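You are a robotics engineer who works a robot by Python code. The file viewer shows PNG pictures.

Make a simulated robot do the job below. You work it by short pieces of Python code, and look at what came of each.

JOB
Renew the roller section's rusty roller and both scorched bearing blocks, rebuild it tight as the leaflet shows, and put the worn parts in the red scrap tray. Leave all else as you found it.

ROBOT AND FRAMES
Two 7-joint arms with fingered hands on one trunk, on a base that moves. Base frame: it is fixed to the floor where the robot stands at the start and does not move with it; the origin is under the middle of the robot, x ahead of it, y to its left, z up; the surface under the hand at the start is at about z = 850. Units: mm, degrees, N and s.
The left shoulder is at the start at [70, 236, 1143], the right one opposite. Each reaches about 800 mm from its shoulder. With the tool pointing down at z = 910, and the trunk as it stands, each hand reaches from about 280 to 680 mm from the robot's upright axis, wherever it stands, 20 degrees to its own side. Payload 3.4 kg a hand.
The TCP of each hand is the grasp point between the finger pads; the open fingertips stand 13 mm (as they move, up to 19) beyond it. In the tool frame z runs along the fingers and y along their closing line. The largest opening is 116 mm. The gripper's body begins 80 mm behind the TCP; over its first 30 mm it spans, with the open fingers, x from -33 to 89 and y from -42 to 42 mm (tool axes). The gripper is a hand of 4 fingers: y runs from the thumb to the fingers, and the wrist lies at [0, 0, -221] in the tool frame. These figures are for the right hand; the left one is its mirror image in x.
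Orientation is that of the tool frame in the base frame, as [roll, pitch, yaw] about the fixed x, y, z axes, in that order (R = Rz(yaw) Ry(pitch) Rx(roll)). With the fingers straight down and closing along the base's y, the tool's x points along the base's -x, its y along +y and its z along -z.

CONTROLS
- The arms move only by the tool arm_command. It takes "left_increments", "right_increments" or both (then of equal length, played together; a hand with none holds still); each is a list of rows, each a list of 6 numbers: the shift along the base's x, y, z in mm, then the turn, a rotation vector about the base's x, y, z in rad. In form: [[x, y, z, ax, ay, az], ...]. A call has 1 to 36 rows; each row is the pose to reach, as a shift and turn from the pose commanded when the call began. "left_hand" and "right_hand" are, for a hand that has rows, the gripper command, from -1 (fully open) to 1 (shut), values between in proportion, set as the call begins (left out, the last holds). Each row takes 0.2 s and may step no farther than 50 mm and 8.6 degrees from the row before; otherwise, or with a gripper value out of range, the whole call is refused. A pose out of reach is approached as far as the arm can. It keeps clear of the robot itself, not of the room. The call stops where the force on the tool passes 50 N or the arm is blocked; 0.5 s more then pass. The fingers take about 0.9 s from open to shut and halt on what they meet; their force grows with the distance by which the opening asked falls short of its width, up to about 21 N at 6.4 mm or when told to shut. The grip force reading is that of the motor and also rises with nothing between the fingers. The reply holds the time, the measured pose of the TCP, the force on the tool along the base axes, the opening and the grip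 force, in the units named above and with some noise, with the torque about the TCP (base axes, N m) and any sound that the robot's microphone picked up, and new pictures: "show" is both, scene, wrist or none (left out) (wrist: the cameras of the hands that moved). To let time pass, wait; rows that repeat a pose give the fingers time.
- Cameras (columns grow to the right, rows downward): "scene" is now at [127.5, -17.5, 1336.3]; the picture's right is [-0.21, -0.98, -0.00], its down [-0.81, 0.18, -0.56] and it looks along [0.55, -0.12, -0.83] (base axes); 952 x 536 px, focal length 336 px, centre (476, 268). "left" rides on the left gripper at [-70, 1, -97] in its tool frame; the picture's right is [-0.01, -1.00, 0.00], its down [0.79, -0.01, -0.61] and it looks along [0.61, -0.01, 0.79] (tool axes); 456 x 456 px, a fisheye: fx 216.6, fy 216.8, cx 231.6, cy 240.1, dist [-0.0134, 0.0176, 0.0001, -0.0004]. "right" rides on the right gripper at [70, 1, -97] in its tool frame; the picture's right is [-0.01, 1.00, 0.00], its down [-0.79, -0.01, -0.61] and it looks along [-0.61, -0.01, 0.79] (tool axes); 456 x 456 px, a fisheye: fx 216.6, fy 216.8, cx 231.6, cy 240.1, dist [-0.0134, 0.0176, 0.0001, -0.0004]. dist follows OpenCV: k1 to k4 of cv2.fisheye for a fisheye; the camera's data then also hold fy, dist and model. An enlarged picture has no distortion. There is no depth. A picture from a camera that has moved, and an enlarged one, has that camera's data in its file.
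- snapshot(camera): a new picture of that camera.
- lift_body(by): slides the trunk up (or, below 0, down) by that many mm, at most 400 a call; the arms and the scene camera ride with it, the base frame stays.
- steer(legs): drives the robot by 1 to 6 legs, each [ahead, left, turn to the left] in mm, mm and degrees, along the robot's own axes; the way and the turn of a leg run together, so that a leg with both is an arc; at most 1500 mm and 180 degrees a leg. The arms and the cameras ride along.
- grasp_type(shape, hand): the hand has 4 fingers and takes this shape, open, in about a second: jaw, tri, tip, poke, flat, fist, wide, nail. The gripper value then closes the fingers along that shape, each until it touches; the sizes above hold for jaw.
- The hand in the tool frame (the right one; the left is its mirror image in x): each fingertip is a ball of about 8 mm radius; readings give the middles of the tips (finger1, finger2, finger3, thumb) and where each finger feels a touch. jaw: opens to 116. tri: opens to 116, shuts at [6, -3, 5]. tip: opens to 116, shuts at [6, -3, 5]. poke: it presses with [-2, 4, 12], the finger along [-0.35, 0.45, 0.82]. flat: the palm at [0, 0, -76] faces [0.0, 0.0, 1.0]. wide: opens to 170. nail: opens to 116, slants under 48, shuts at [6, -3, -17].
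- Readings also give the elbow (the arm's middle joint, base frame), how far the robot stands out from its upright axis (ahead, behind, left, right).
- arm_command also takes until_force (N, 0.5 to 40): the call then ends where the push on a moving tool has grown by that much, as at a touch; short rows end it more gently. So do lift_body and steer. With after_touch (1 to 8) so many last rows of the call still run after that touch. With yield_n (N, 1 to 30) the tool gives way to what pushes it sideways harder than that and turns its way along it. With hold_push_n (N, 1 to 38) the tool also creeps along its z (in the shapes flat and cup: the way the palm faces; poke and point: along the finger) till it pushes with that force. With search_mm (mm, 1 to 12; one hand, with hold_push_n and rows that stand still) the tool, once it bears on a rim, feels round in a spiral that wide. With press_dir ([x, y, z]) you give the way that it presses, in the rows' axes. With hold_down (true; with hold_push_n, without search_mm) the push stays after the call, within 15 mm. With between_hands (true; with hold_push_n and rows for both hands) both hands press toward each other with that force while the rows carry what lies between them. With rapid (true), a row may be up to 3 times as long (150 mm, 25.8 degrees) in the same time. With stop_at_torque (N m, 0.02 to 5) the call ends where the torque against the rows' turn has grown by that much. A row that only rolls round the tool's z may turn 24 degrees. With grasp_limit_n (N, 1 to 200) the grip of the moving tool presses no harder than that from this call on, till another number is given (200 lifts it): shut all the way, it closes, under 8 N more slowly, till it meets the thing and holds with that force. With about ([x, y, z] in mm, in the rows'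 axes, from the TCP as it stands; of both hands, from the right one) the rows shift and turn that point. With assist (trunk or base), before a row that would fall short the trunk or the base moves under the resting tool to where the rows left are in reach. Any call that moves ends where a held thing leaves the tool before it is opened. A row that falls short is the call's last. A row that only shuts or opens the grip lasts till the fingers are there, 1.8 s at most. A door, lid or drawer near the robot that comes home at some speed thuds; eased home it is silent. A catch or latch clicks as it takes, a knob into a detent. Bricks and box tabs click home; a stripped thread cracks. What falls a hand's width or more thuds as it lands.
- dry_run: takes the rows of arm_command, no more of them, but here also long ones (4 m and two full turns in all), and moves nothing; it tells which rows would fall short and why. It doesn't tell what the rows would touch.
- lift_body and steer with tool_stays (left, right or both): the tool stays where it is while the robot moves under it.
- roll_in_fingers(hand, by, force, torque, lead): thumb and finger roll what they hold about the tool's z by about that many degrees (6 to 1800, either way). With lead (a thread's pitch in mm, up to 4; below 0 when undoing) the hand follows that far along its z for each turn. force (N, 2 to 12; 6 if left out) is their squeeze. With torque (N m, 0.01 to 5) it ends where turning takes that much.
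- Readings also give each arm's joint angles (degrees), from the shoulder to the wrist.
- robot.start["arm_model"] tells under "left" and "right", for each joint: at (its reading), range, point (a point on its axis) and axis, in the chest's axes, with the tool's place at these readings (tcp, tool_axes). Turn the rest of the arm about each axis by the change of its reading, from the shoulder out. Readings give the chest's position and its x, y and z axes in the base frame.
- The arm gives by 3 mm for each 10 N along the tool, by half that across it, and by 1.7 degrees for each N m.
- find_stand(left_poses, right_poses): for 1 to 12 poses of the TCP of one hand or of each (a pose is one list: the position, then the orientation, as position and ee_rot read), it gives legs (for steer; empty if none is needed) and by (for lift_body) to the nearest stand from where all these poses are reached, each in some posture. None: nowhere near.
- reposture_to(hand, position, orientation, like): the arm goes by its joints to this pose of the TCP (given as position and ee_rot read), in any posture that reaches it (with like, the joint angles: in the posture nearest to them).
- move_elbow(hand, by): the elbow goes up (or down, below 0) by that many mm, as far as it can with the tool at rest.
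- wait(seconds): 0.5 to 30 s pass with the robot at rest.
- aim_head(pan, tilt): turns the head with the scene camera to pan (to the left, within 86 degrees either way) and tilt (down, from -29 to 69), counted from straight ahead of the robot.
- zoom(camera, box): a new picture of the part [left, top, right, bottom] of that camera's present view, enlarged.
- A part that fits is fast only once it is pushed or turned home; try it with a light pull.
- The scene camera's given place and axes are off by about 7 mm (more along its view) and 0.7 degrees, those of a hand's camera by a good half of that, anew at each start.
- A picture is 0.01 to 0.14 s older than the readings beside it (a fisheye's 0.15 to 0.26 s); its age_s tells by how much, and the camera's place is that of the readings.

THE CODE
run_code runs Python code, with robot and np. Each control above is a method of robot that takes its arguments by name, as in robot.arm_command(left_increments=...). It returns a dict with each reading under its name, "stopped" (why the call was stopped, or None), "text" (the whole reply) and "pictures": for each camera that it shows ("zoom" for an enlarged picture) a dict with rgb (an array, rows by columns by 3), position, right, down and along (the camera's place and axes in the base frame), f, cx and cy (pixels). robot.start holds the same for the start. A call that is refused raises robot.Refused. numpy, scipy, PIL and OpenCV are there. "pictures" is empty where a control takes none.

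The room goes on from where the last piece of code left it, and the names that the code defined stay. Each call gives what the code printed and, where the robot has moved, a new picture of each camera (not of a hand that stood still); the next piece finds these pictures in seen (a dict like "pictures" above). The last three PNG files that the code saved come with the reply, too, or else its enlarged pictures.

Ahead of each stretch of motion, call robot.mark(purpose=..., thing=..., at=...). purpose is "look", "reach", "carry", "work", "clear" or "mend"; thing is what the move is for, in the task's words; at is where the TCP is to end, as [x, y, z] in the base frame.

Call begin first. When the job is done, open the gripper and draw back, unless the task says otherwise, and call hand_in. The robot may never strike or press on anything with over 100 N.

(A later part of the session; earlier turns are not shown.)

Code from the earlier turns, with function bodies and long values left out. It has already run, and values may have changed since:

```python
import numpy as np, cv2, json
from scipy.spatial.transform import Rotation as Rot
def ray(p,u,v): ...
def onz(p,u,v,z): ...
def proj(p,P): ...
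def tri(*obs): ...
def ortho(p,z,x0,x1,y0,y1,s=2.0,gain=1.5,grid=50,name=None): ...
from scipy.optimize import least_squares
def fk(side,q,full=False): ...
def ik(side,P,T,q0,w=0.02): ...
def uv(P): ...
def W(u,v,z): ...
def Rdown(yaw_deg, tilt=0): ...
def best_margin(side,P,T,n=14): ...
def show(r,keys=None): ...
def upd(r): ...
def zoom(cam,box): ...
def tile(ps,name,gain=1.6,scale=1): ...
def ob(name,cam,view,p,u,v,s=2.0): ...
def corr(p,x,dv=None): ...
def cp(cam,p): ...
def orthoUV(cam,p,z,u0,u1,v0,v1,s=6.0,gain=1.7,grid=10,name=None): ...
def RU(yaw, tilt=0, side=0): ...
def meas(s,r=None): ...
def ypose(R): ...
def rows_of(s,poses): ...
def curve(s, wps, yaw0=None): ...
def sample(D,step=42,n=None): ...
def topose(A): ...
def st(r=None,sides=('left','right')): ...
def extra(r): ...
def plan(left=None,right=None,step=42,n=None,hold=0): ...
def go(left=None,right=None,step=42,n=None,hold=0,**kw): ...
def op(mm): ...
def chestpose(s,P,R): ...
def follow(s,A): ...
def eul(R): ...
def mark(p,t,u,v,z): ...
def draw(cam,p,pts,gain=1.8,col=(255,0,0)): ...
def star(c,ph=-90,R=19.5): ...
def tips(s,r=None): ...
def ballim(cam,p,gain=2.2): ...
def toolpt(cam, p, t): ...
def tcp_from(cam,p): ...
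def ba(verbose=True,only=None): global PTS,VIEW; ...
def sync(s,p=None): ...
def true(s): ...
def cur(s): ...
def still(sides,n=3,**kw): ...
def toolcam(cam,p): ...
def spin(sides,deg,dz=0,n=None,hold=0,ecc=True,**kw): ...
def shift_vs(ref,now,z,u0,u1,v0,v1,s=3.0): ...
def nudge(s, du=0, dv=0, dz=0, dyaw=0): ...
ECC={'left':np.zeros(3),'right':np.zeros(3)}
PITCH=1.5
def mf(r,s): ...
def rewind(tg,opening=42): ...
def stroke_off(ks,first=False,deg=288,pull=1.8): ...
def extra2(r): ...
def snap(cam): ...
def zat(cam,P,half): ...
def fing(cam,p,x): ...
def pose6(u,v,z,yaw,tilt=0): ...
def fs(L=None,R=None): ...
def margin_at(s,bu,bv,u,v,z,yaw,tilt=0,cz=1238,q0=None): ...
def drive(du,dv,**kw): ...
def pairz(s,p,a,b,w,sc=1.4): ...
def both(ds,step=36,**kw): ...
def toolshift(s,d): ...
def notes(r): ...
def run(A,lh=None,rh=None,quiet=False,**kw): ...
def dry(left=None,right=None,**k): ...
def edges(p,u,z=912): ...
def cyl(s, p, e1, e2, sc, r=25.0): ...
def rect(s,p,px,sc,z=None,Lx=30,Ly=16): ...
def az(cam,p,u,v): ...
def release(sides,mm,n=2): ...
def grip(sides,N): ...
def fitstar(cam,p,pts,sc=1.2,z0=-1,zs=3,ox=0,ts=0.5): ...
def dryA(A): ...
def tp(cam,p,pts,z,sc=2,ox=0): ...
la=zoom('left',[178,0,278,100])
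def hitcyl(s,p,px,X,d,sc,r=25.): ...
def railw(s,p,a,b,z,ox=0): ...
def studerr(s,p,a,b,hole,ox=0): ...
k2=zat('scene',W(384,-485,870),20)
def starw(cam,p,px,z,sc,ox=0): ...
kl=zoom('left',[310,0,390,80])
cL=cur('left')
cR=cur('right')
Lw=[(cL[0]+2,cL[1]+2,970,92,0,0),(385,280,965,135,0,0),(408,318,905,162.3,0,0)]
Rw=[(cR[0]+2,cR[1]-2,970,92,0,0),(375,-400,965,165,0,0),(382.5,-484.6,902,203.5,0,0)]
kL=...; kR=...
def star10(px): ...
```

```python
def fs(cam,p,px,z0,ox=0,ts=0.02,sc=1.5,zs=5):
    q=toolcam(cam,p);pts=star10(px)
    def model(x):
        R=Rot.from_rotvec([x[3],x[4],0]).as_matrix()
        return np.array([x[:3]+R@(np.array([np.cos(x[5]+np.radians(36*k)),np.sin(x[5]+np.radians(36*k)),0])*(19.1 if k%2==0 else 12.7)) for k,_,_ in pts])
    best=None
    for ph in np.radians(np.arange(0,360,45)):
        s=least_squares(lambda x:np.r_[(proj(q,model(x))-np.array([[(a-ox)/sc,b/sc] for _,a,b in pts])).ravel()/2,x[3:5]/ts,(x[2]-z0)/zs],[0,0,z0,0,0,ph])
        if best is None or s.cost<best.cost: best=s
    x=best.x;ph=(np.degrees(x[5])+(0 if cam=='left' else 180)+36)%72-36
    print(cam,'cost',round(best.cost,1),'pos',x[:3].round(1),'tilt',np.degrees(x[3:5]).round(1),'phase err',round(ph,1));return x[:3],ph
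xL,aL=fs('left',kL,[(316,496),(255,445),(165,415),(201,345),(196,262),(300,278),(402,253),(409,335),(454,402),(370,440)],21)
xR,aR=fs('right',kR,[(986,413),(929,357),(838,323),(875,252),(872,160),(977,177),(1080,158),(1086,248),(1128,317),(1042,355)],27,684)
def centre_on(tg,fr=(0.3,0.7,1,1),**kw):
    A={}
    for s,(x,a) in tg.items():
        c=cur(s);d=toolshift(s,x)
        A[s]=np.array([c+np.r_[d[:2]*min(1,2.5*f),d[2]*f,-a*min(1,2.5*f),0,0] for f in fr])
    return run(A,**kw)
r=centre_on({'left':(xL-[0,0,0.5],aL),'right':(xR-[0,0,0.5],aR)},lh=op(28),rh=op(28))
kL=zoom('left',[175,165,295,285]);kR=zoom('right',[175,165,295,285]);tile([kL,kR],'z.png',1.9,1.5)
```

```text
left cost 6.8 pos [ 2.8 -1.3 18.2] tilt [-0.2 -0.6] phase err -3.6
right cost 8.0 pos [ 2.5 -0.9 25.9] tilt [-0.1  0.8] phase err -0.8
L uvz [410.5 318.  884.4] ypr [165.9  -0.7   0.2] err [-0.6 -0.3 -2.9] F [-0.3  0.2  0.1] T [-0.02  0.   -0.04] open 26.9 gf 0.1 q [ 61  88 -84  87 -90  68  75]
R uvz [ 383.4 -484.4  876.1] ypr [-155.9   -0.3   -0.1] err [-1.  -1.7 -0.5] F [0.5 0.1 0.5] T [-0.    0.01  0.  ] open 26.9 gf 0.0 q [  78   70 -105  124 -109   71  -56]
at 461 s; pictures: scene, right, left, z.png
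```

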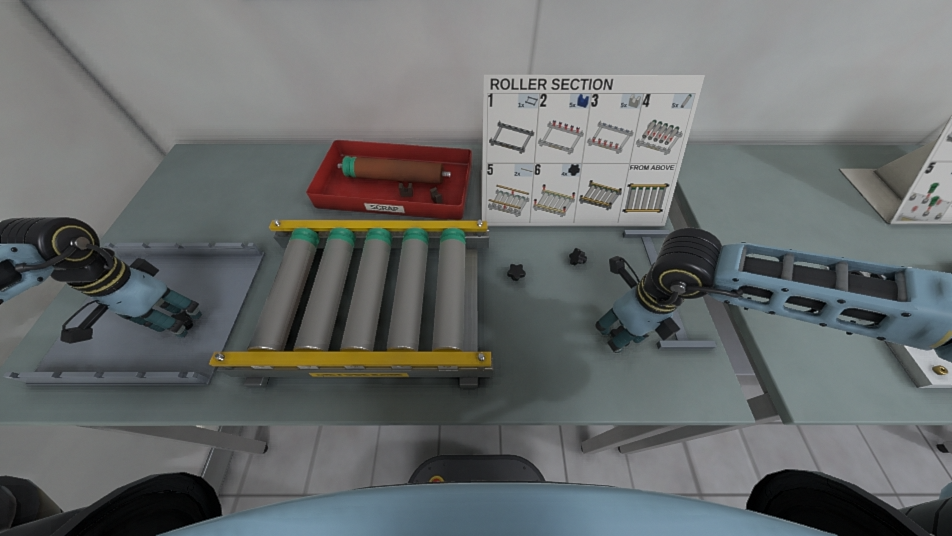

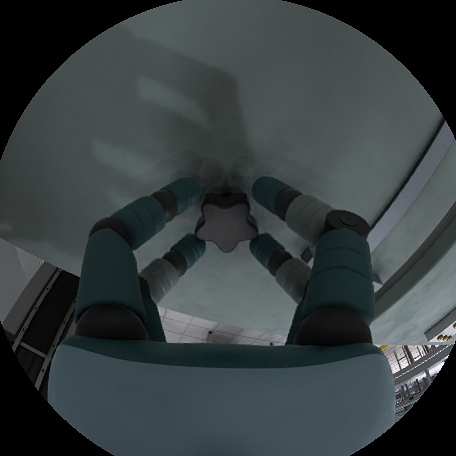

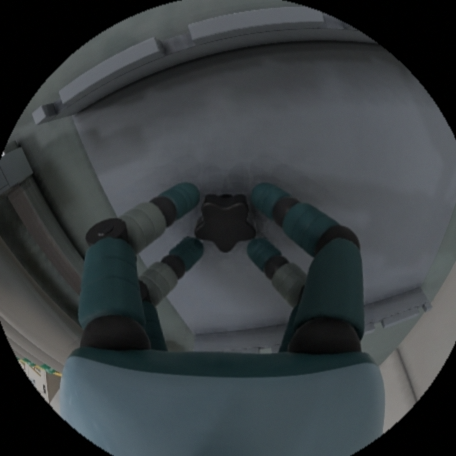

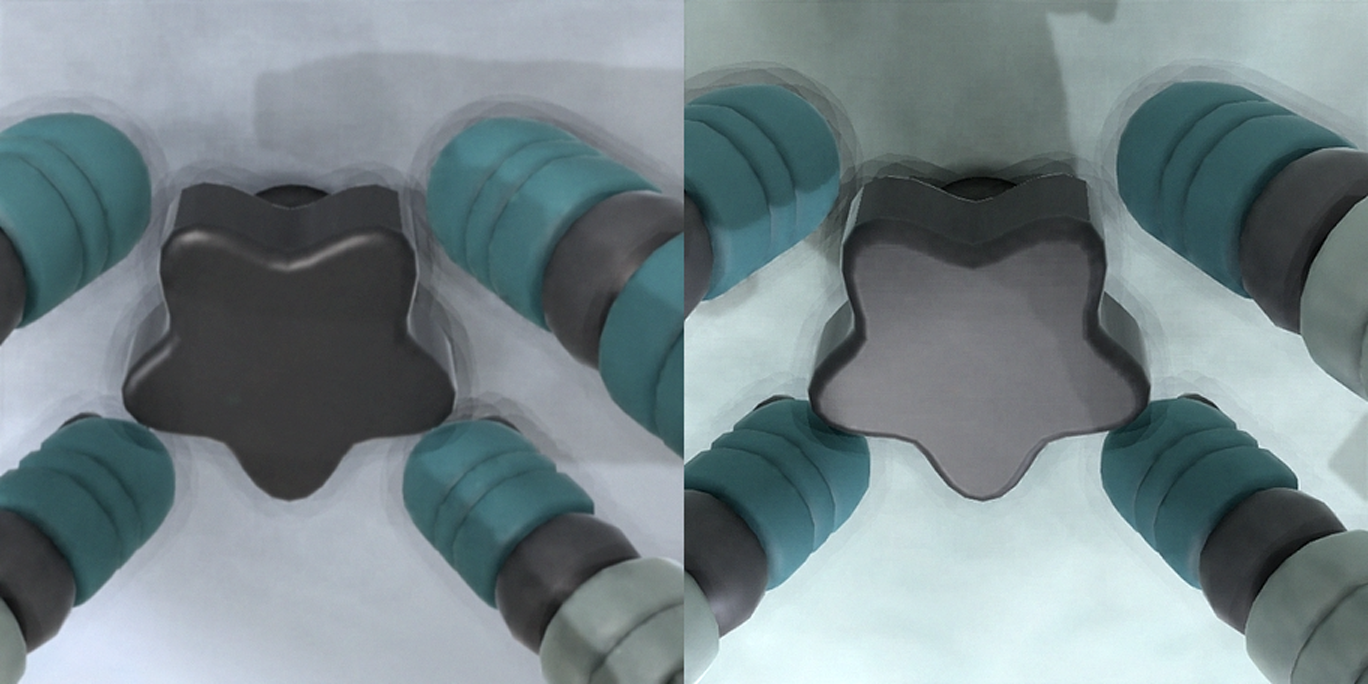

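```python
xL,aL=fs('left',kL,[(289,500),(222,442),(123,405),(163,330),(168,238),(290,256),(408,232),(411,322),(455,402),(356,444)],1)
xR,aR=fs('right',kR,[(983,500),(916,442),(809,402),(852,325),(850,232),(974,246),(1098,230),(1101,320),(1151,397),(1048,440)],1,684)
r=still(['left','right'],3,lh=1,rh=1,grasp_limit_n=6,quiet=True)
if min(r['left_grasp_force'],r['right_grasp_force'])<4.5: r=still(['left','right'],3,quiet=True)
for s in('left','right'): print(s,r[s+'_grasp_force'],r[s+'_fingertips'],r.get(s+'_touch'))
kL=zoom('left',[175,165,295,285]);kR=zoom('right',[175,165,295,285]);tile([kL,kR],'z.png',1.9,1.5)
```

```text
left cost 18.4 pos [-2.2  0.3  0.1] tilt [-1.6 -1. ] phase err -0.1
right cost 19.8 pos [-0.1 -0.8  0. ] tilt [0.2 1.5] phase err -0.4
left 4.0 [[-18.9, 13.9, 3.8], [19.3, 9.6, 4.5], [18.9, -12.8, 5.3], [-19.0, -17.3, 3.8]] [[-13.0, 10.8, 3.9], [14.9, 5.0, 5.0], [16.6, -6.6, 3.4], [-15.2, -11.5, 4.0]]
right 4.3 [[19.5, 15.5, 4.4], [-19.1, 8.1, 3.6], [-19.5, -14.2, 4.4], [18.8, -13.5, 3.9]] [[12.7, 11.1, 3.2], [-15.6, 5.6, 6.5], [-18.3, -7.4, 4.2], [16.1, -8.4, 4.8]]
at 464 s; pictures: scene, right, left, z.png
```

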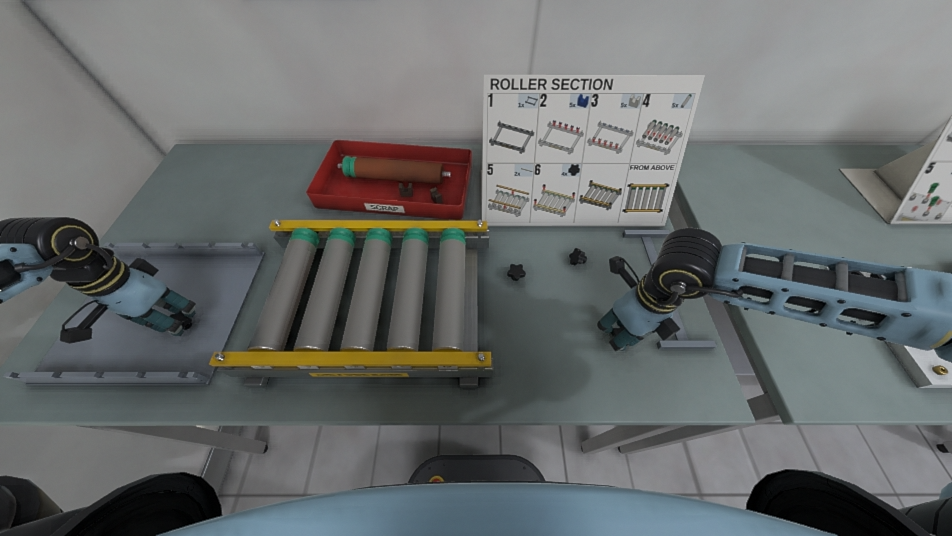

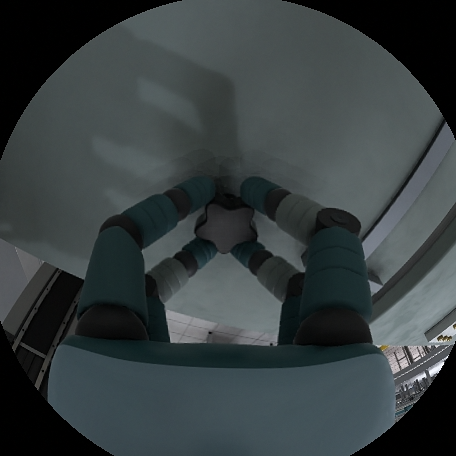

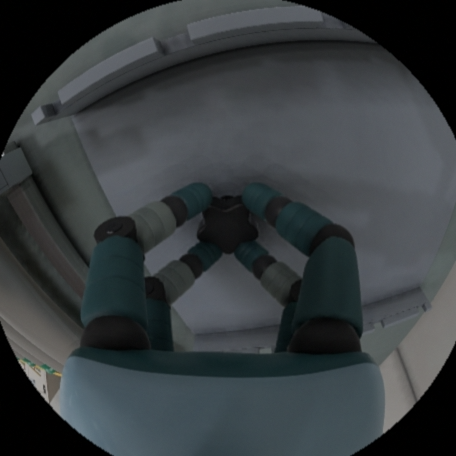

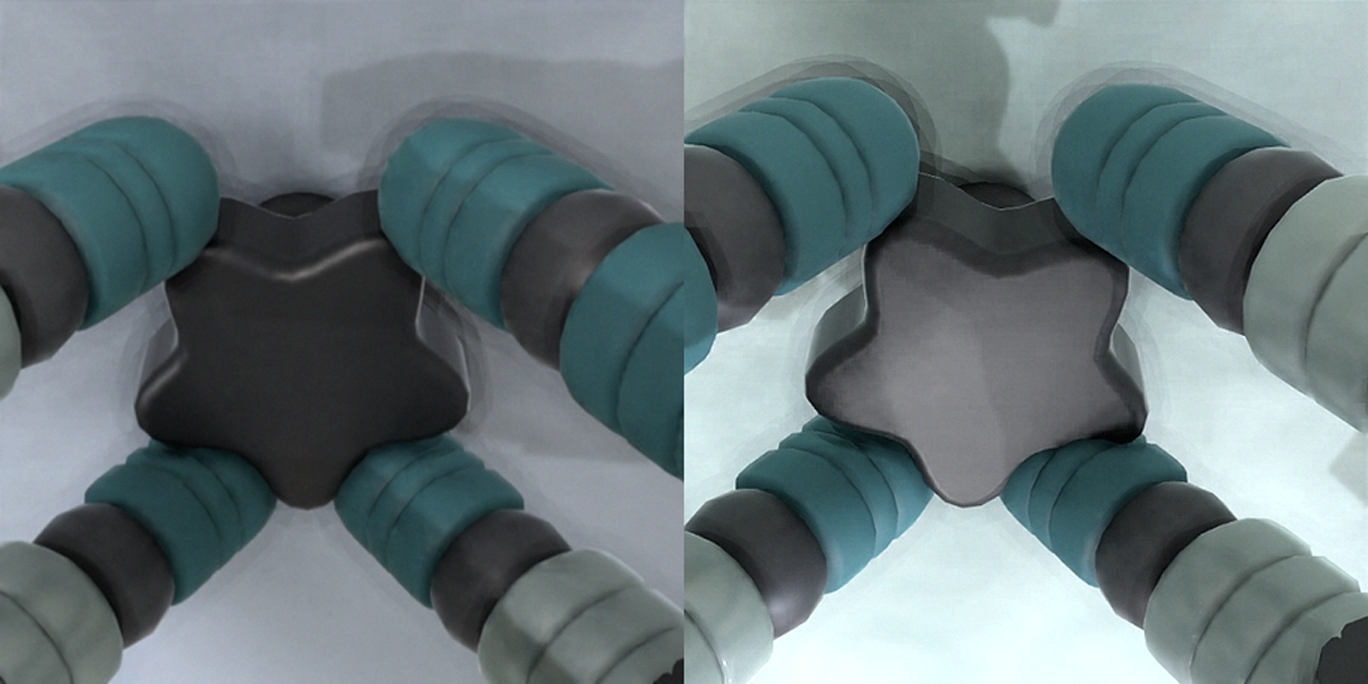

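```python
cL=cur('left');cR=cur('right')
Lw=[(cL[0]-2,cL[1]-3,930,cL[3]+5,0,0),(355,230,998,200,0,0),(322,169.5,988,218,0,0)]
Rw=[(cR[0]-2,cR[1]+3,925,cR[3]+10,0,0),(350,-320,998,285,0,0),(320.5,-231.5,987,335,0,0)]
if dry(left=Lw,right=Rw):
    mark('carry','NL and NR star knobs',322,169.5,970)
    r=go(left=Lw,right=Rw,hold=1)
    for s in('left','right'): print(s,r[s+'_fingertips'])
    kL=zoom('left',[175,155,295,275]);kR=zoom('right',[175,155,295,275]);tile([kL,kR],'z.png',1.9,1.5)
    s1=zat('scene',W(322,169.5,955),25);s2=zat('scene',W(320.5,-231,955),25);tile([s1,s2],'zs.png',1.5,0.8)
```

```text
18 rows: ['every row is in reach']
   left_touch [[-14.0, 10.9, 4.1], [14.6, 4.5, 5.2], [17.3, -6.5, 3.9], [-14.4, -11.3, 4.1]]
   right_touch [[12.4, 11.5, 4.5], [-15.6, 6.1, 6.9], [-17.5, -6.4, 4.0], [15.1, -9.4, 4.4]]
L uvz [322.1 168.9 988.1] ypr [-141.8   -0.3   -0.1] err [ 0.1 -0.6  0.1] F [0.5 0.  0.3] T [0.02 0.01 0.  ] open 13.2 gf 4.6 q [ 72 109 -81 135 -91  81 155]
R uvz [ 322.  -232.7  986.7] ypr [-24.9  -0.3  -0.4] err [ 1.5 -1.2 -0.3] F [-0.5  0.2  0.1] T [ 0.01  0.02 -0.01] open 12.5 gf 4.1 q [  92   20  -97  124  -92   84 -142]
left [[-18.9, 13.9, 4.1], [19.3, 9.6, 4.5], [18.6, -14.0, 3.7], [-18.3, -16.1, 4.1]]
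right [[18.6, 14.2, 3.9], [-19.1, 7.9, 5.2], [-19.5, -14.2, 4.4], [18.8, -13.5, 3.9]]
at 468 s; pictures: scene, right, left, z.png, zs.png
```

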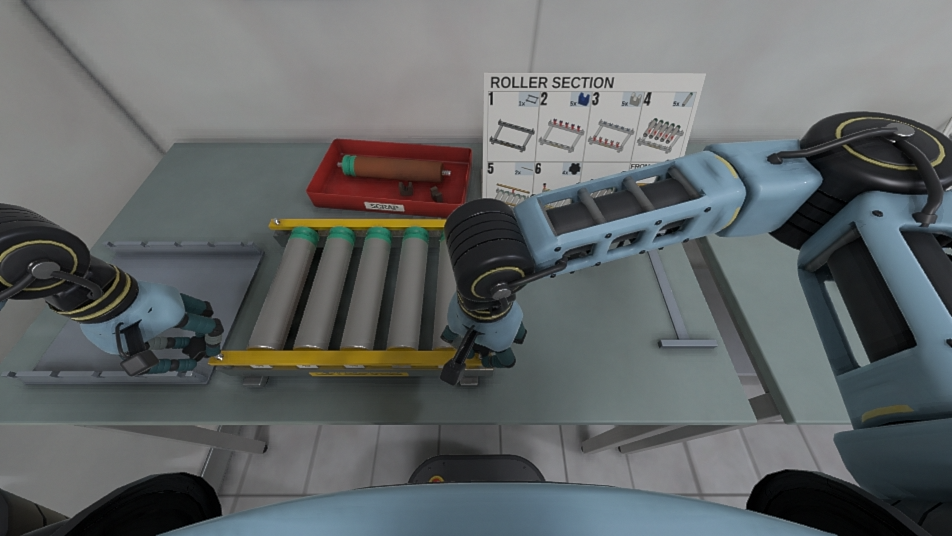

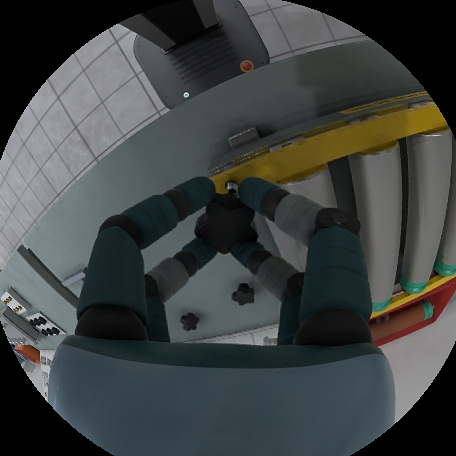

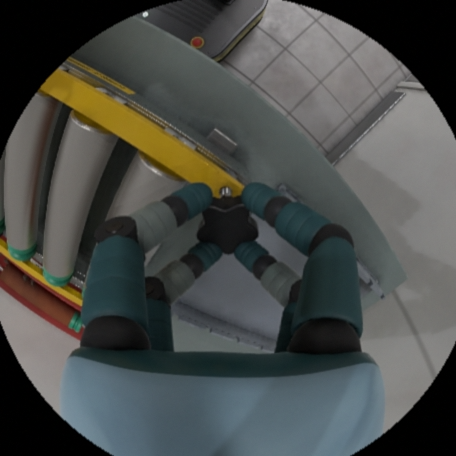

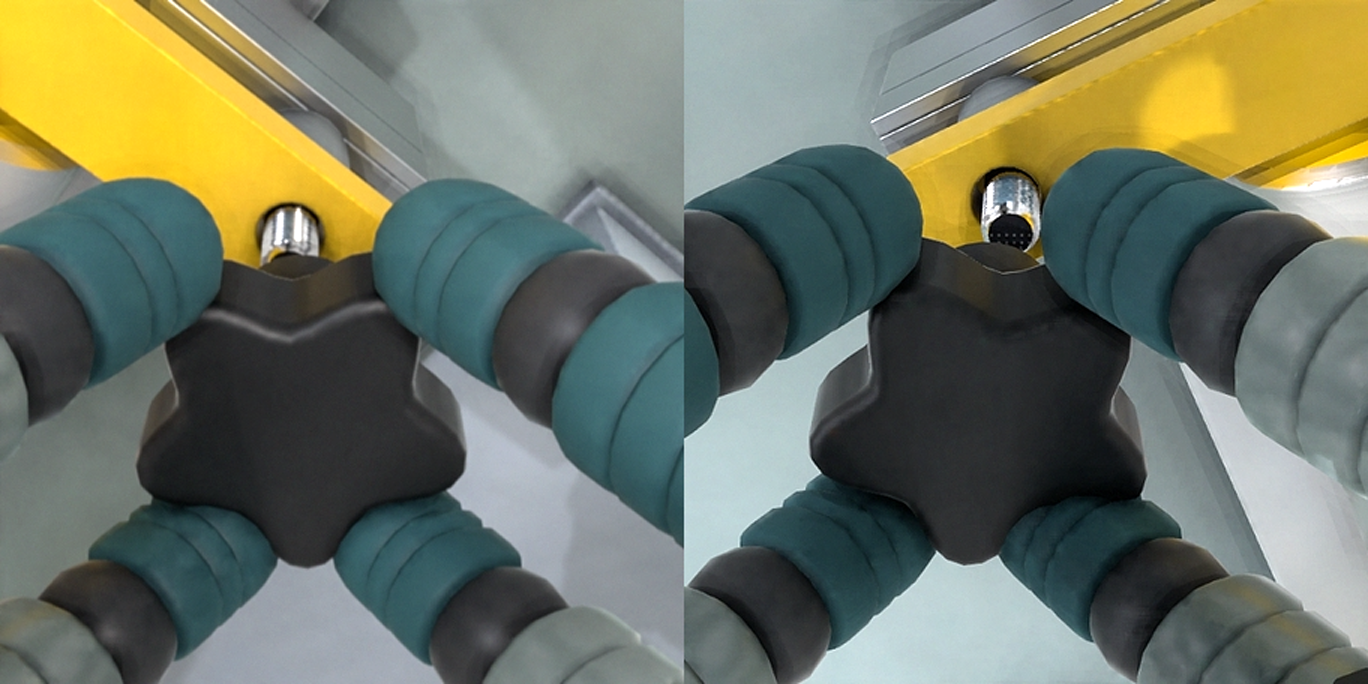

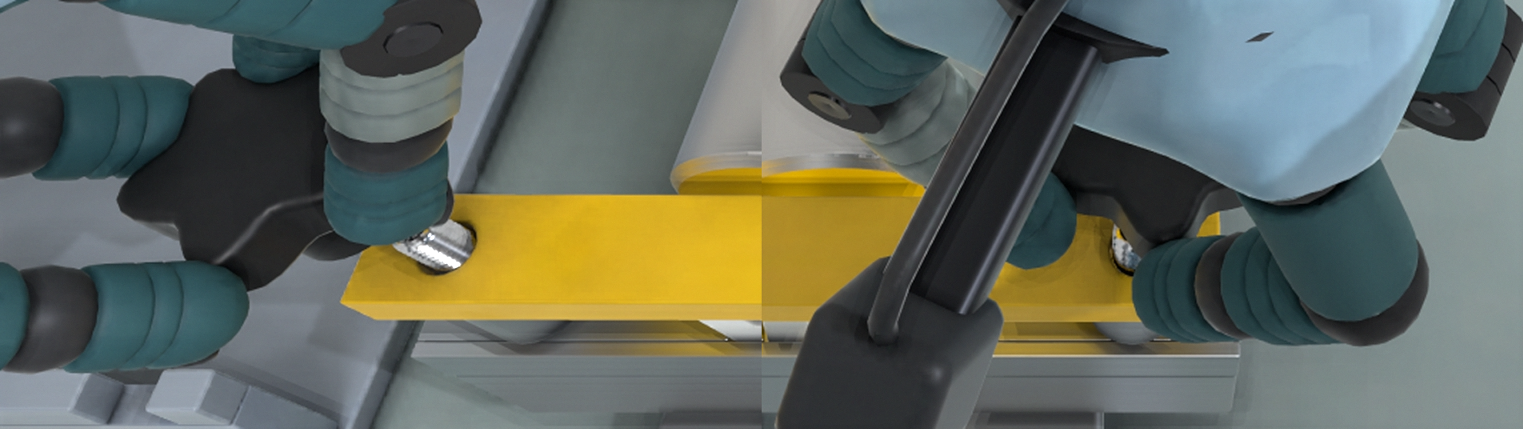

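```python
N=(None,None)
xL,aL=fs('left',kL,[(306,568),(243,510),(137,472),(176,398),N,(293,328),N,(418,392),(466,462),(367,508)],0,ts=0.05,zs=1.5)
xR,aR=fs('right',kR,[(966,566),(903,503),(810,443),(870,375),N,(1001,312),N,(1116,395),(1146,487),(1032,507)],0,684,ts=0.05,zs=1.5)
print('hub rim',tp('left',kL,[(296,253)],25,1.5).round(1),tp('right',kR,[(990,243)],25,1.5,684).round(1))
print('stud',tp('left',kL,[(291,230)],53.6,1.5).round(1),tp('right',kR,[(1010,197)],52.2,1.5,684).round(1),tp('right',kR,[(1011,233)],42.2,1.5,684).round(1))
h1=zoom('left',[205,175,250,220]);h2=zoom('right',[208,172,253,217]);tile([h1,h2],'z.png',2.3,1.5)
```

```text
left cost 15.3 pos [-1.2 -0.7  0.2] tilt [-0.1  0.6] phase err -2.6
right cost 20.1 pos [-0.1 -0.  -0.4] tilt [ 1.2 -2.6] phase err 8.6
hub rim [[-9.4  0.1 25. ]] [[ 7.8  0.2 25. ]]
stud [[ 0.9  1.5 53.6]] [[ 2.   2.5 52.2]] [[ 1.2  2.7 42.2]]
at 468 s; pictures: z.png
```

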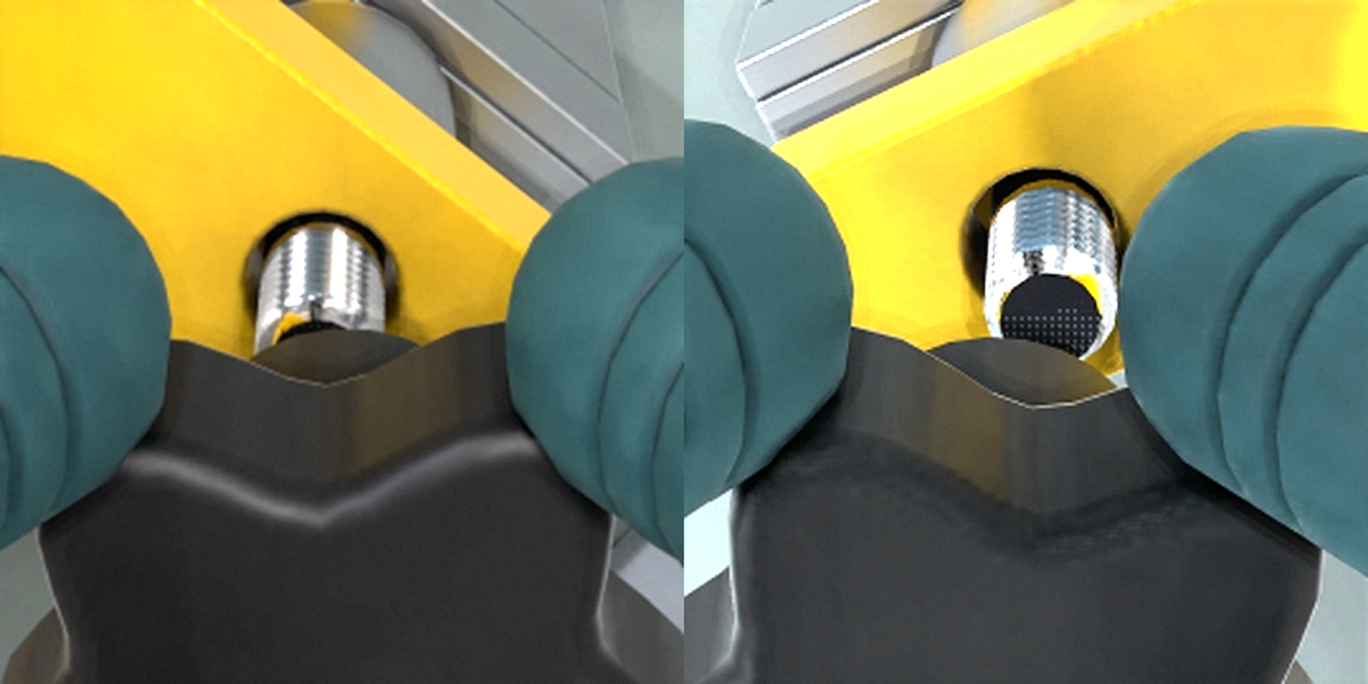

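```python
def arc(s,p,px,z,r,ox=0,sc=1.5):
    P=tp(s,p,px,z,sc,ox)[:,:2];x0=P.mean(0)+[r if s=='left' else -r,0]
    return least_squares(lambda c:np.linalg.norm(P-c,axis=1)-r,x0).x
hubL=arc('left',h1,[(252,358),(290,338),(340,330),(385,334),(418,344)],25,9);hubR=arc('right',h2,[(930,350),(995,338),(1050,348),(1112,384)],25,9,684)
print('hub',hubL.round(1),hubR.round(1))
sR=tp('right',h2,[(1052,318),(1001,318),(1103,318),(1052,274)],42.2,1.5,684);print(sR.round(1))
sL=tp('left',h1,[(321,322),(257,320),(385,320)],43.6,1.5);print(sL.round(1))
print('holes',tp('left',h1,[(245,275),(399,280),(322,211)],53.6,1.5).round(1),tp('right',h2,[(964,240),(1045,168)],52.2,1.5,684).round(1))
```

```text
hub [-0.2 -0.7] [-1.1 -0.5]
[[ 1.2  2.7 42.2]
 [ 1.2 -0.3 42.2]
 [ 1.1  5.7 42.2]
 [ 3.9  2.7 42.2]]
[[-0.5  1.4 43.6]
 [-0.6  5.3 43.6]
 [-0.7 -2.5 43.6]]
holes [[ 1.1  6.6 53.6]
 [ 1.3 -3.3 53.6]
 [-3.3  1.6 53.6]] [[ 1.8 -2.7 52.2]
 [ 6.4  2.3 52.2]]
at 468 s; pictures: none, as the robot has not moved
```

```python
cL=cur('left');cR=cur('right');dL=toolshift('left',[2.2,2.0,0]);dR_=toolshift('right',[1.9,3.0,0])
zs_=[4,9,13,13]
r=run({'left':np.array([cL+np.r_[dL[:2],-z_*1.05,0,0,0] for z_ in zs_]),'right':np.array([cR+np.r_[dR_[:2],-z_*0.96,0,0,0] for z_ in zs_])})
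h1=zoom('left',[195,160,265,230]);h2=zoom('right',[195,160,265,230]);tile([h1,h2],'z.png',2.0,1.5)
s1=zat('scene',W(322,169.5,945),20);s2=zat('scene',W(320.5,-231,945),20);tile([s1,s2],'zs.png',1.5,0.8)
```

```text
left_touch [[-14.1, 10.4, 5.0], [15.5, 5.0, 3.9], [17.6, -6.9, 5.2], [-14.4, -12.4, 4.0]]
   right_touch [[13.1, 11.4, 4.2], [-16.2, 6.0, 6.8], [-18.5, -7.2, 4.4], [15.3, -9.2, 4.9]]
L uvz [325.9 167.2 973.1] ypr [-141.8   -0.3   -0.1] err [ 1.  -2.1 -1.2] F [0.8 1.7 2.9] T [ 0.04 -0.01  0.02] open 13.8 gf 5.8 q [ 71 107 -82 134 -93  79 156]
R uvz [ 320.9 -229.5  974.3] ypr [-24.9  -0.3  -0.3] err [ 0.9 -1.5 -0.2] F [-0.2  0.2  0. ] T [-0.01 -0.01 -0.02] open 12.6 gf 4.9 q [  91   20  -98  123  -94   83 -141]
at 469 s; pictures: scene, right, left, z.png, zs.png
```

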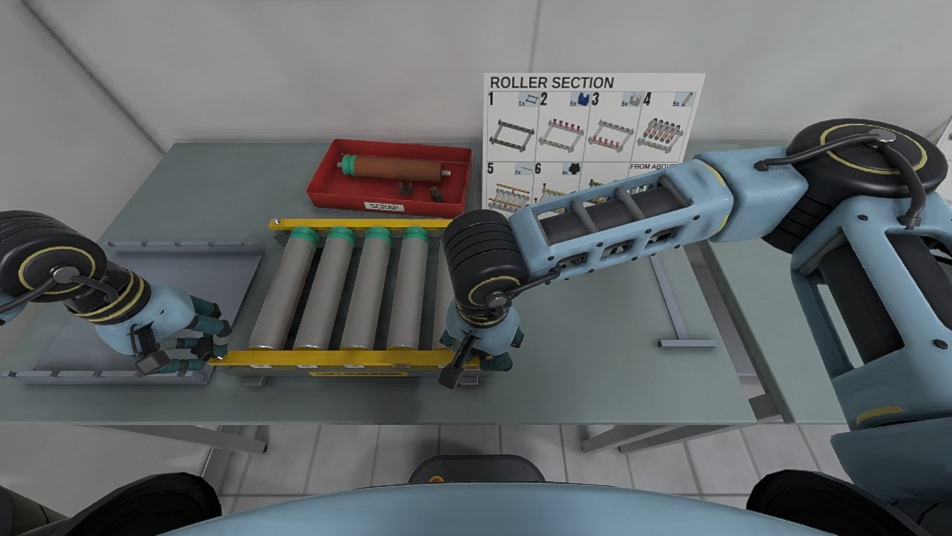

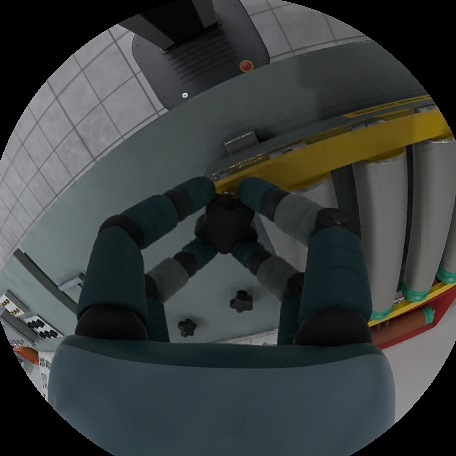

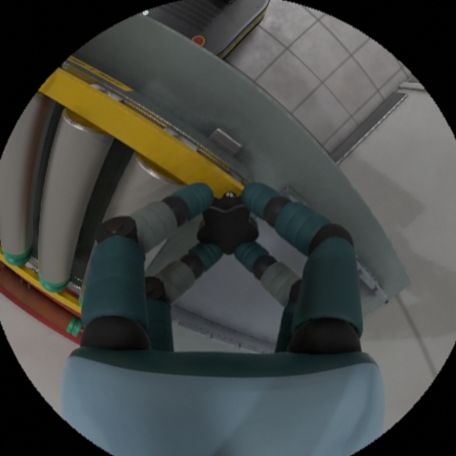

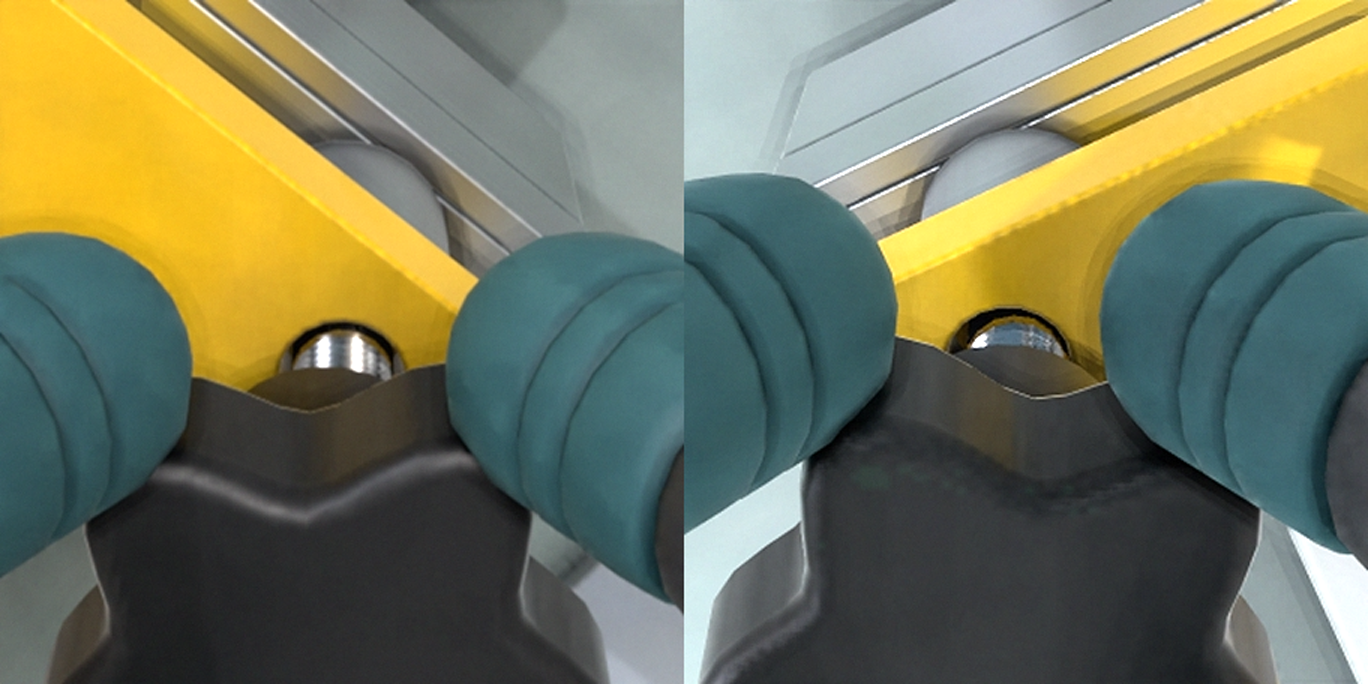

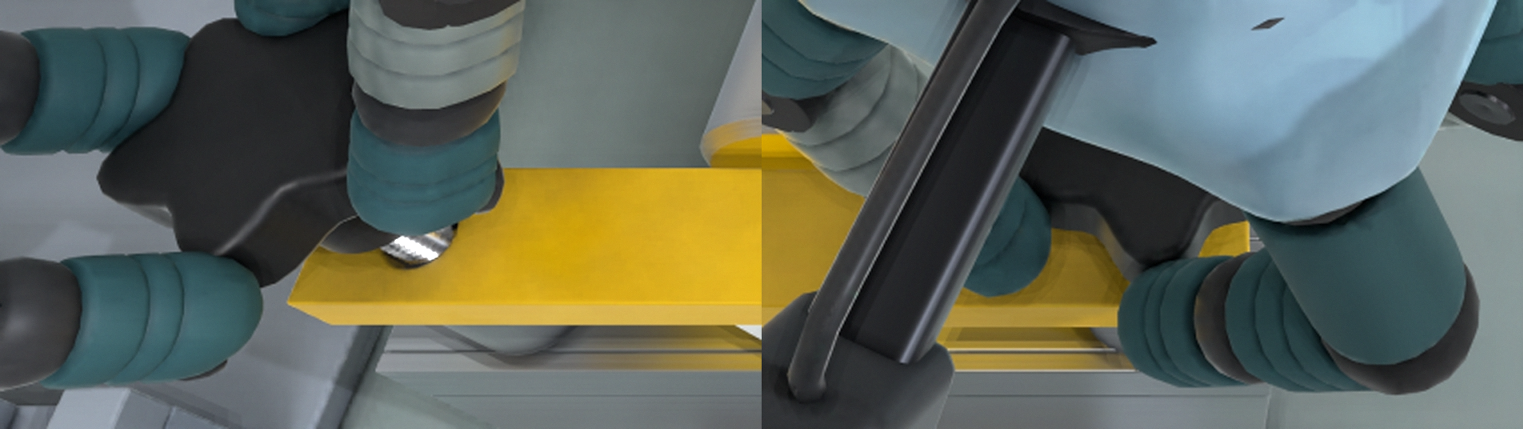

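```python
hubL=arc('left',h1,[(245,392),(280,374),(320,367),(360,370),(392,378)],25,9);hubR=arc('right',h2,[(950,353),(1000,346),(1050,356),(1095,382)],25,9,684)
print('hub',hubL.round(1),hubR.round(1))
for z_ in (35,36.5,38,39.8):
    print(z_,'hole',arc('left',h1,[(278,368),(295,337),(342,321),(390,338),(407,369)],z_,5).round(1),arc('right',h2,[(947,350),(968,319),(1010,307),(1055,323),(1071,355)],z_,5,684).round(1),
      'stud',arc('left',h1,[(295,367),(310,342),(343,332),(378,343),(392,372)],z_,4).round(1),arc('right',h2,[(969,346),(985,328),(1016,321),(1050,331),(1067,355)],z_,4,684).round(1))
```

```text
hub [-0.2 -1. ] [-1.2 -1. ]
35 hole [-2.9 -1.8] [ 1.  -0.5] stud [-2.9 -1.8] [1. 0.]
36.5 hole [-2.2 -1.8] [ 0.4 -0.5] stud [-2.3 -1.8] [0.4 0. ]
38 hole [-1.5 -1.8] [-0.3 -0.5] stud [-1.6 -1.8] [-0.3 -0. ]
39.8 hole [-0.7 -1.7] [-1.  -0.6] stud [-0.7 -1.8] [-1.1 -0. ]
at 469 s; pictures: none, as the robot has not moved
```

```python
cL=cur('left');cR=cur('right');dL=toolshift('left',[-1.7,-0.7,0]);dR_=toolshift('right',[0.3,0.7,0])
zl_=[-1.5,-1.5,0,1.5,3,4.5];zr_=[0.5,1.5,3,4.5,6,7.5]
r=run({'left':np.array([cL+np.r_[dL[:2],-z_,0,0,0] for z_ in zl_]),'right':np.array([cR+np.r_[dR_[:2],-z_,0,0,0] for z_ in zr_])},until_force=4)
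h1=zoom('left',[195,160,265,230]);h2=zoom('right',[195,160,265,230]);tile([h1,h2],'z.png',2.0,1.5)
```

```text
left_touch [[-14.5, 10.8, 4.4], [15.3, 4.5, 4.8], [17.0, -7.2, 4.3], [-14.9, -11.0, 4.0]]
   right_touch [[13.1, 11.2, 4.6], [-14.7, 7.9, 9.0], [-18.8, -7.4, 3.2], [15.0, -8.4, 4.1]]
L uvz [322.4 168.6 969.2] ypr [-141.8   -0.2   -0.2] err [-0.8 -0.2 -0.6] F [ 0.4 -0.2  0.6] T [-0.01 -0.   -0.02] open 13.7 gf 3.6 q [ 70 107 -83 134 -94  78 156]
R uvz [ 320.3 -229.1  966.5] ypr [-25.1   0.1  -0.4] err [ 0.3 -1.9 -0.5] F [-0.6  0.4 -1. ] T [ 0.02 -0.1  -0.05] open 12.5 gf 4.0 q [  90   20  -99  123  -95   82 -141]
at 471 s; pictures: scene, right, left, z.png
```

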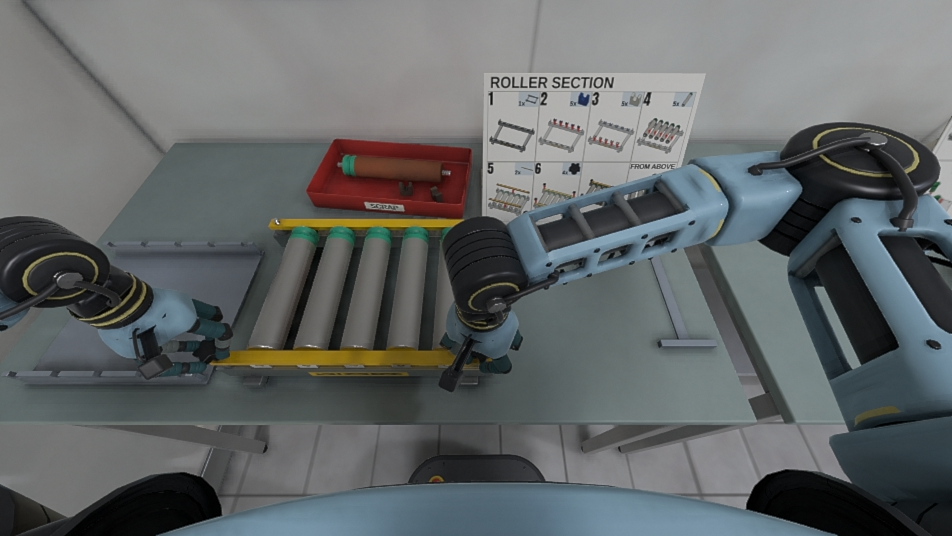

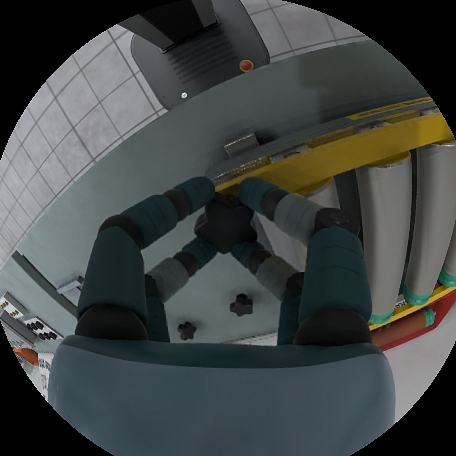

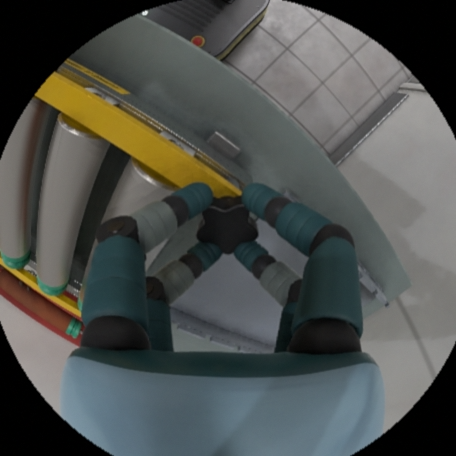

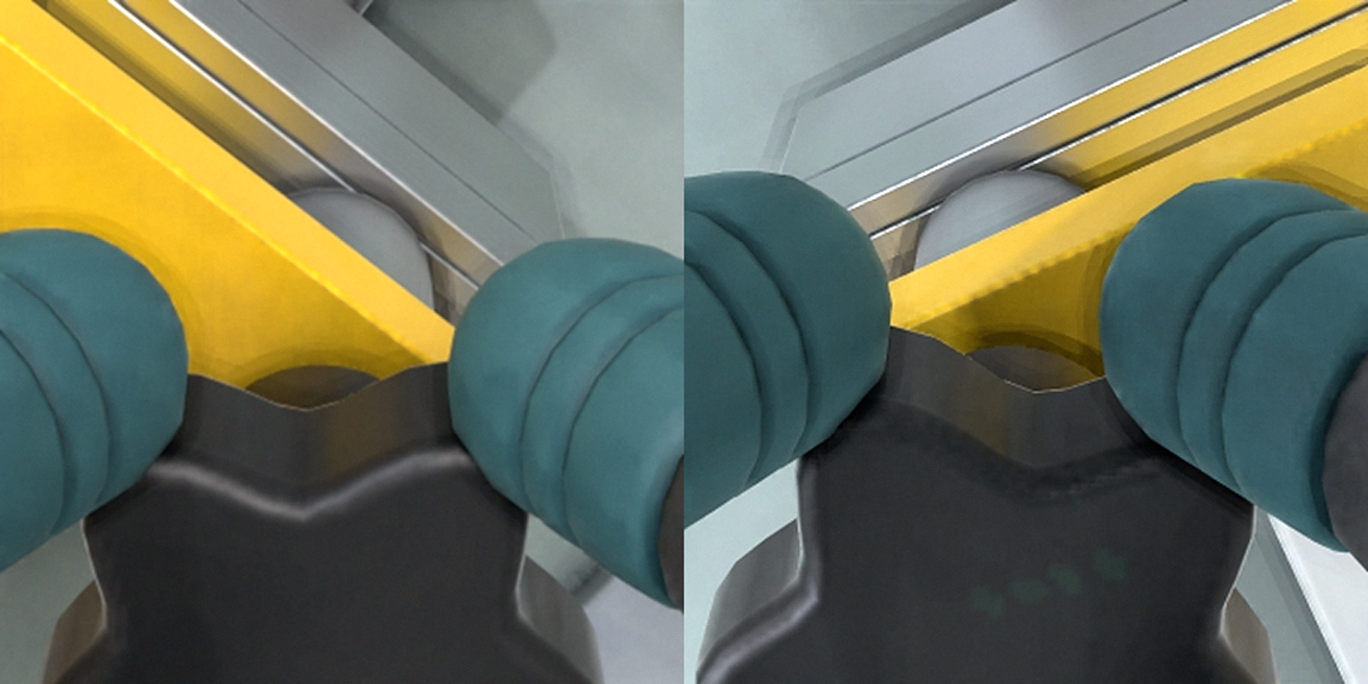

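```python
mark('work','NL and NR star knobs',322,169,967)
ECC['left']=np.array([-0.4,-0.5,0]);ECC['right']=np.array([-0.3,-0.3,0])
Z0={s:cur(s).copy() for s in('left','right')}
r=spin(['left','right'],-288,-2.4,n=13,hold=2,stop_at_torque=0.35)
for s in('left','right'): print(s,r[s+'_fingertips'])
kL=zoom('left',[175,155,295,275]);kR=zoom('right',[175,155,295,275]);tile([kL,kR],'z.png',1.9,1.5)
```

```text
left_mean force [3.5 1.5 2.7]
   left_touch [[-14.0, 10.5, 4.2], [16.5, 5.1, 4.4], [17.7, -5.8, 3.8], [-14.6, -10.4, 3.8]]
   right_mean force [ 2.6 -6.1  2.3]
   right_touch [[13.5, 10.6, 1.3], [-17.6, 3.5, 4.5], [-17.8, -8.1, 2.9], [15.0, -9.8, 4.8]]
L uvz [323.8 168.8 966.9] ypr [-70.1   0.4  -0.2] err [ 0.9 -0.7 -0.6] F [1.9 1.4 3.5] T [ 0.01 -0.06  0.03] open 14.5 gf 6.4 q [  67  108  -81  134  -94   75 -133]
R uvz [ 319.8 -232.3  964.6] ypr [46.7  0.2 -0.3] err [-0.  -4.7 -0. ] F [ 3.6 -6.8  2.9] T [-0.03  0.02  0.04] open 12.1 gf 6.5 q [  73   20  -88  123 -105   96  145]
left [[-19.1, 15.5, 4.0], [19.2, 9.2, 4.3], [19.8, -12.5, 4.0], [-18.3, -14.4, 4.5]]
right [[19.1, 10.1, 1.3], [-19.7, 6.8, 4.6], [-19.0, -14.2, 2.9], [18.8, -13.5, 3.9]]
at 475 s; pictures: scene, right, left, z.png
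```

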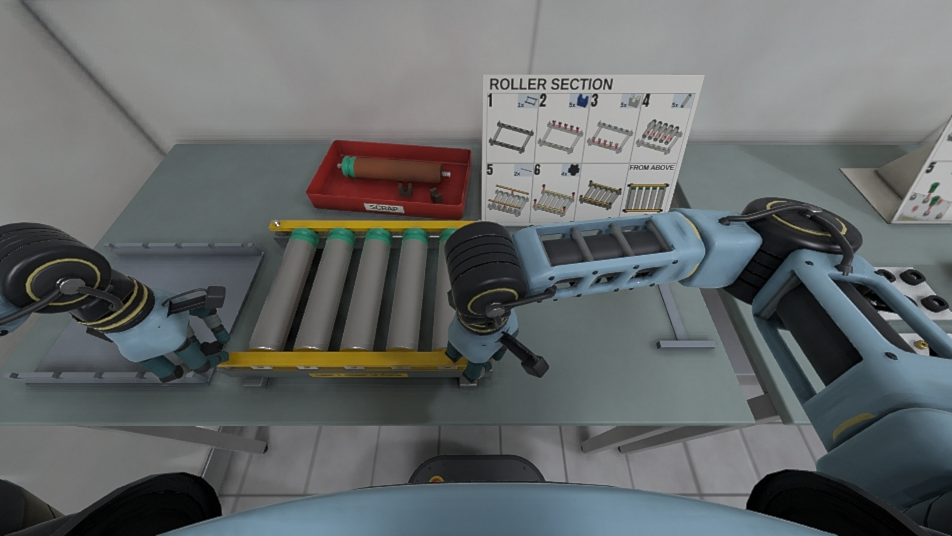

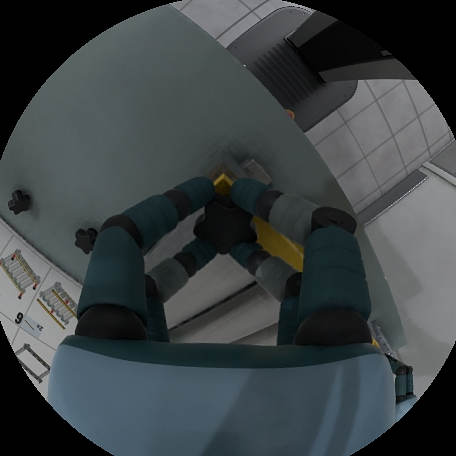

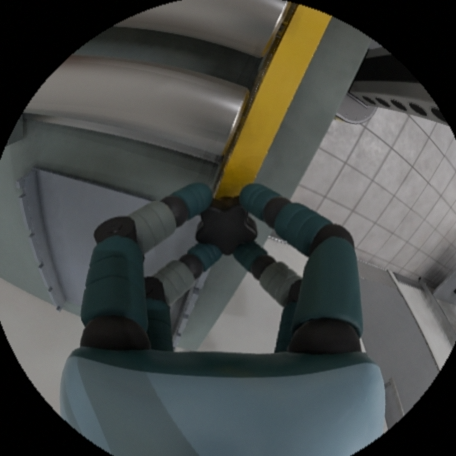

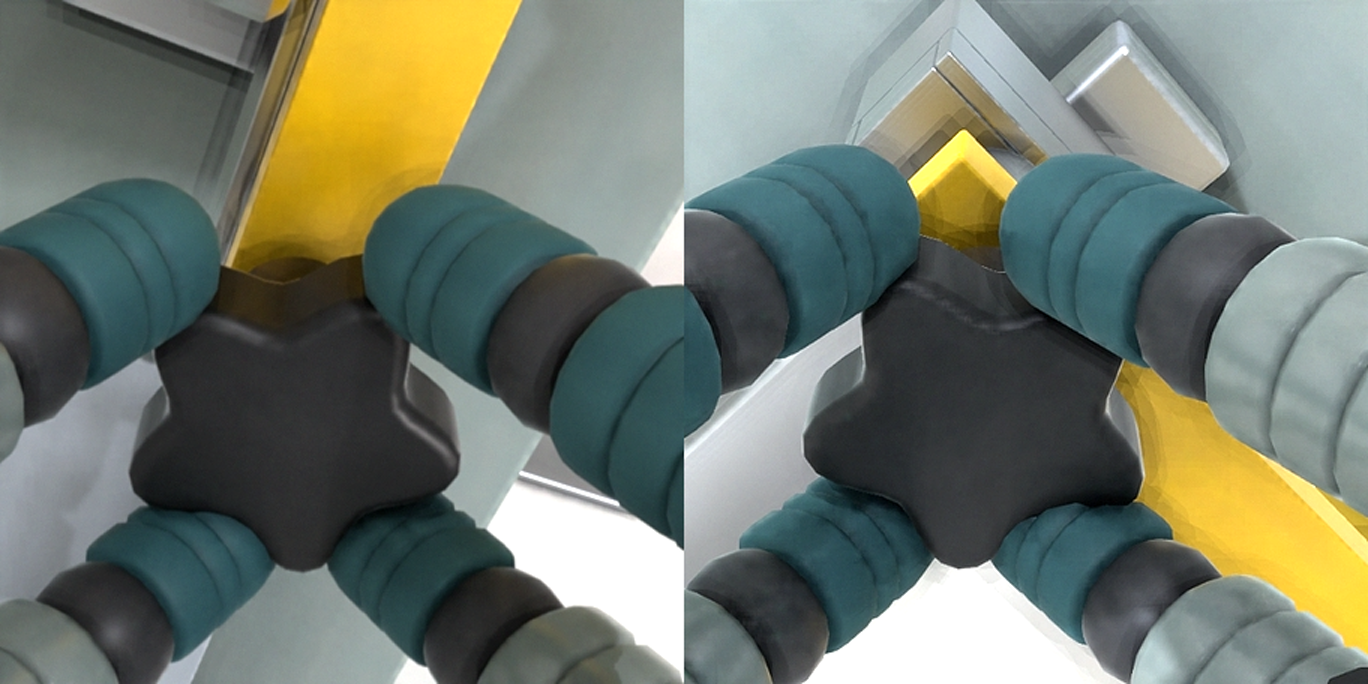

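```python
ECC['left']=np.zeros(3);ECC['right']=np.zeros(3)
S={'left':dict(c=np.array([323.6,169.8]),z=967.6,y=220.6,t=0.8),'right':dict(c=np.array([320.4,-230.6]),z=965.2,y=325.7,t=0.8)}
def stroke_on(sides,deg=288,N=9,tq=0.25):
    rewind({s:(*S[s]['c'],S[s]['z'],S[s]['y']) for s in sides},opening=40)
    hk={('lh' if s=='left' else 'rh'):1 for s in sides}
    r=still(sides,1,quiet=True,grasp_limit_n=N,**hk)
    r=spin(sides,-deg,-PITCH*deg/360,n=13,hold=2,quiet=True,stop_at_torque=tq)
    for s in sides:
        d=S[s]['y']-cur(s)[3];S[s]['t']+=d/360;S[s]['z']-=PITCH*d/360
        F=mf(r,s) if s+'_mean force' in r else uv(np.array(r[s+'_wrist_force']))
        if not r['stopped']: S[s]['c']=S[s]['c']+np.clip(0.25*F[:2],-1.5,1.5)
        print(s,'turned',round(d),'total',round(S[s]['t'],2),'F',F,'Tz',r[s+'_torque'][2],'uvz',uv(meas(s)[0]),'tips',[t[1] for t in r[s+'_fingertips']],'gf',r[s+'_grasp_force'],'J7',r[s+'_joint angles'][6])
    return r
r=stroke_on(['left','right'])
kL=zoom('left',[175,155,295,275]);kR=zoom('right',[175,155,295,275]);tile([kL,kR],'z.png',1.9,1.5)
```

```text
left turned 288 total 1.6 F [ 4.  -3.2 -0.1] Tz 0.03 uvz [324.  168.9 964.2] tips [15.4, 10.5, -10.5, -15.5] gf 8.5 J7 -130.3
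right turned 288 total 1.6 F [0.9 3.7 0.8] Tz 0.03 uvz [ 321.3 -231.4  962.6] tips [16.4, 12.1, -9.9, -13.7] gf 9.0 J7 153.1
at 485 s; pictures: scene, right, z.png
```

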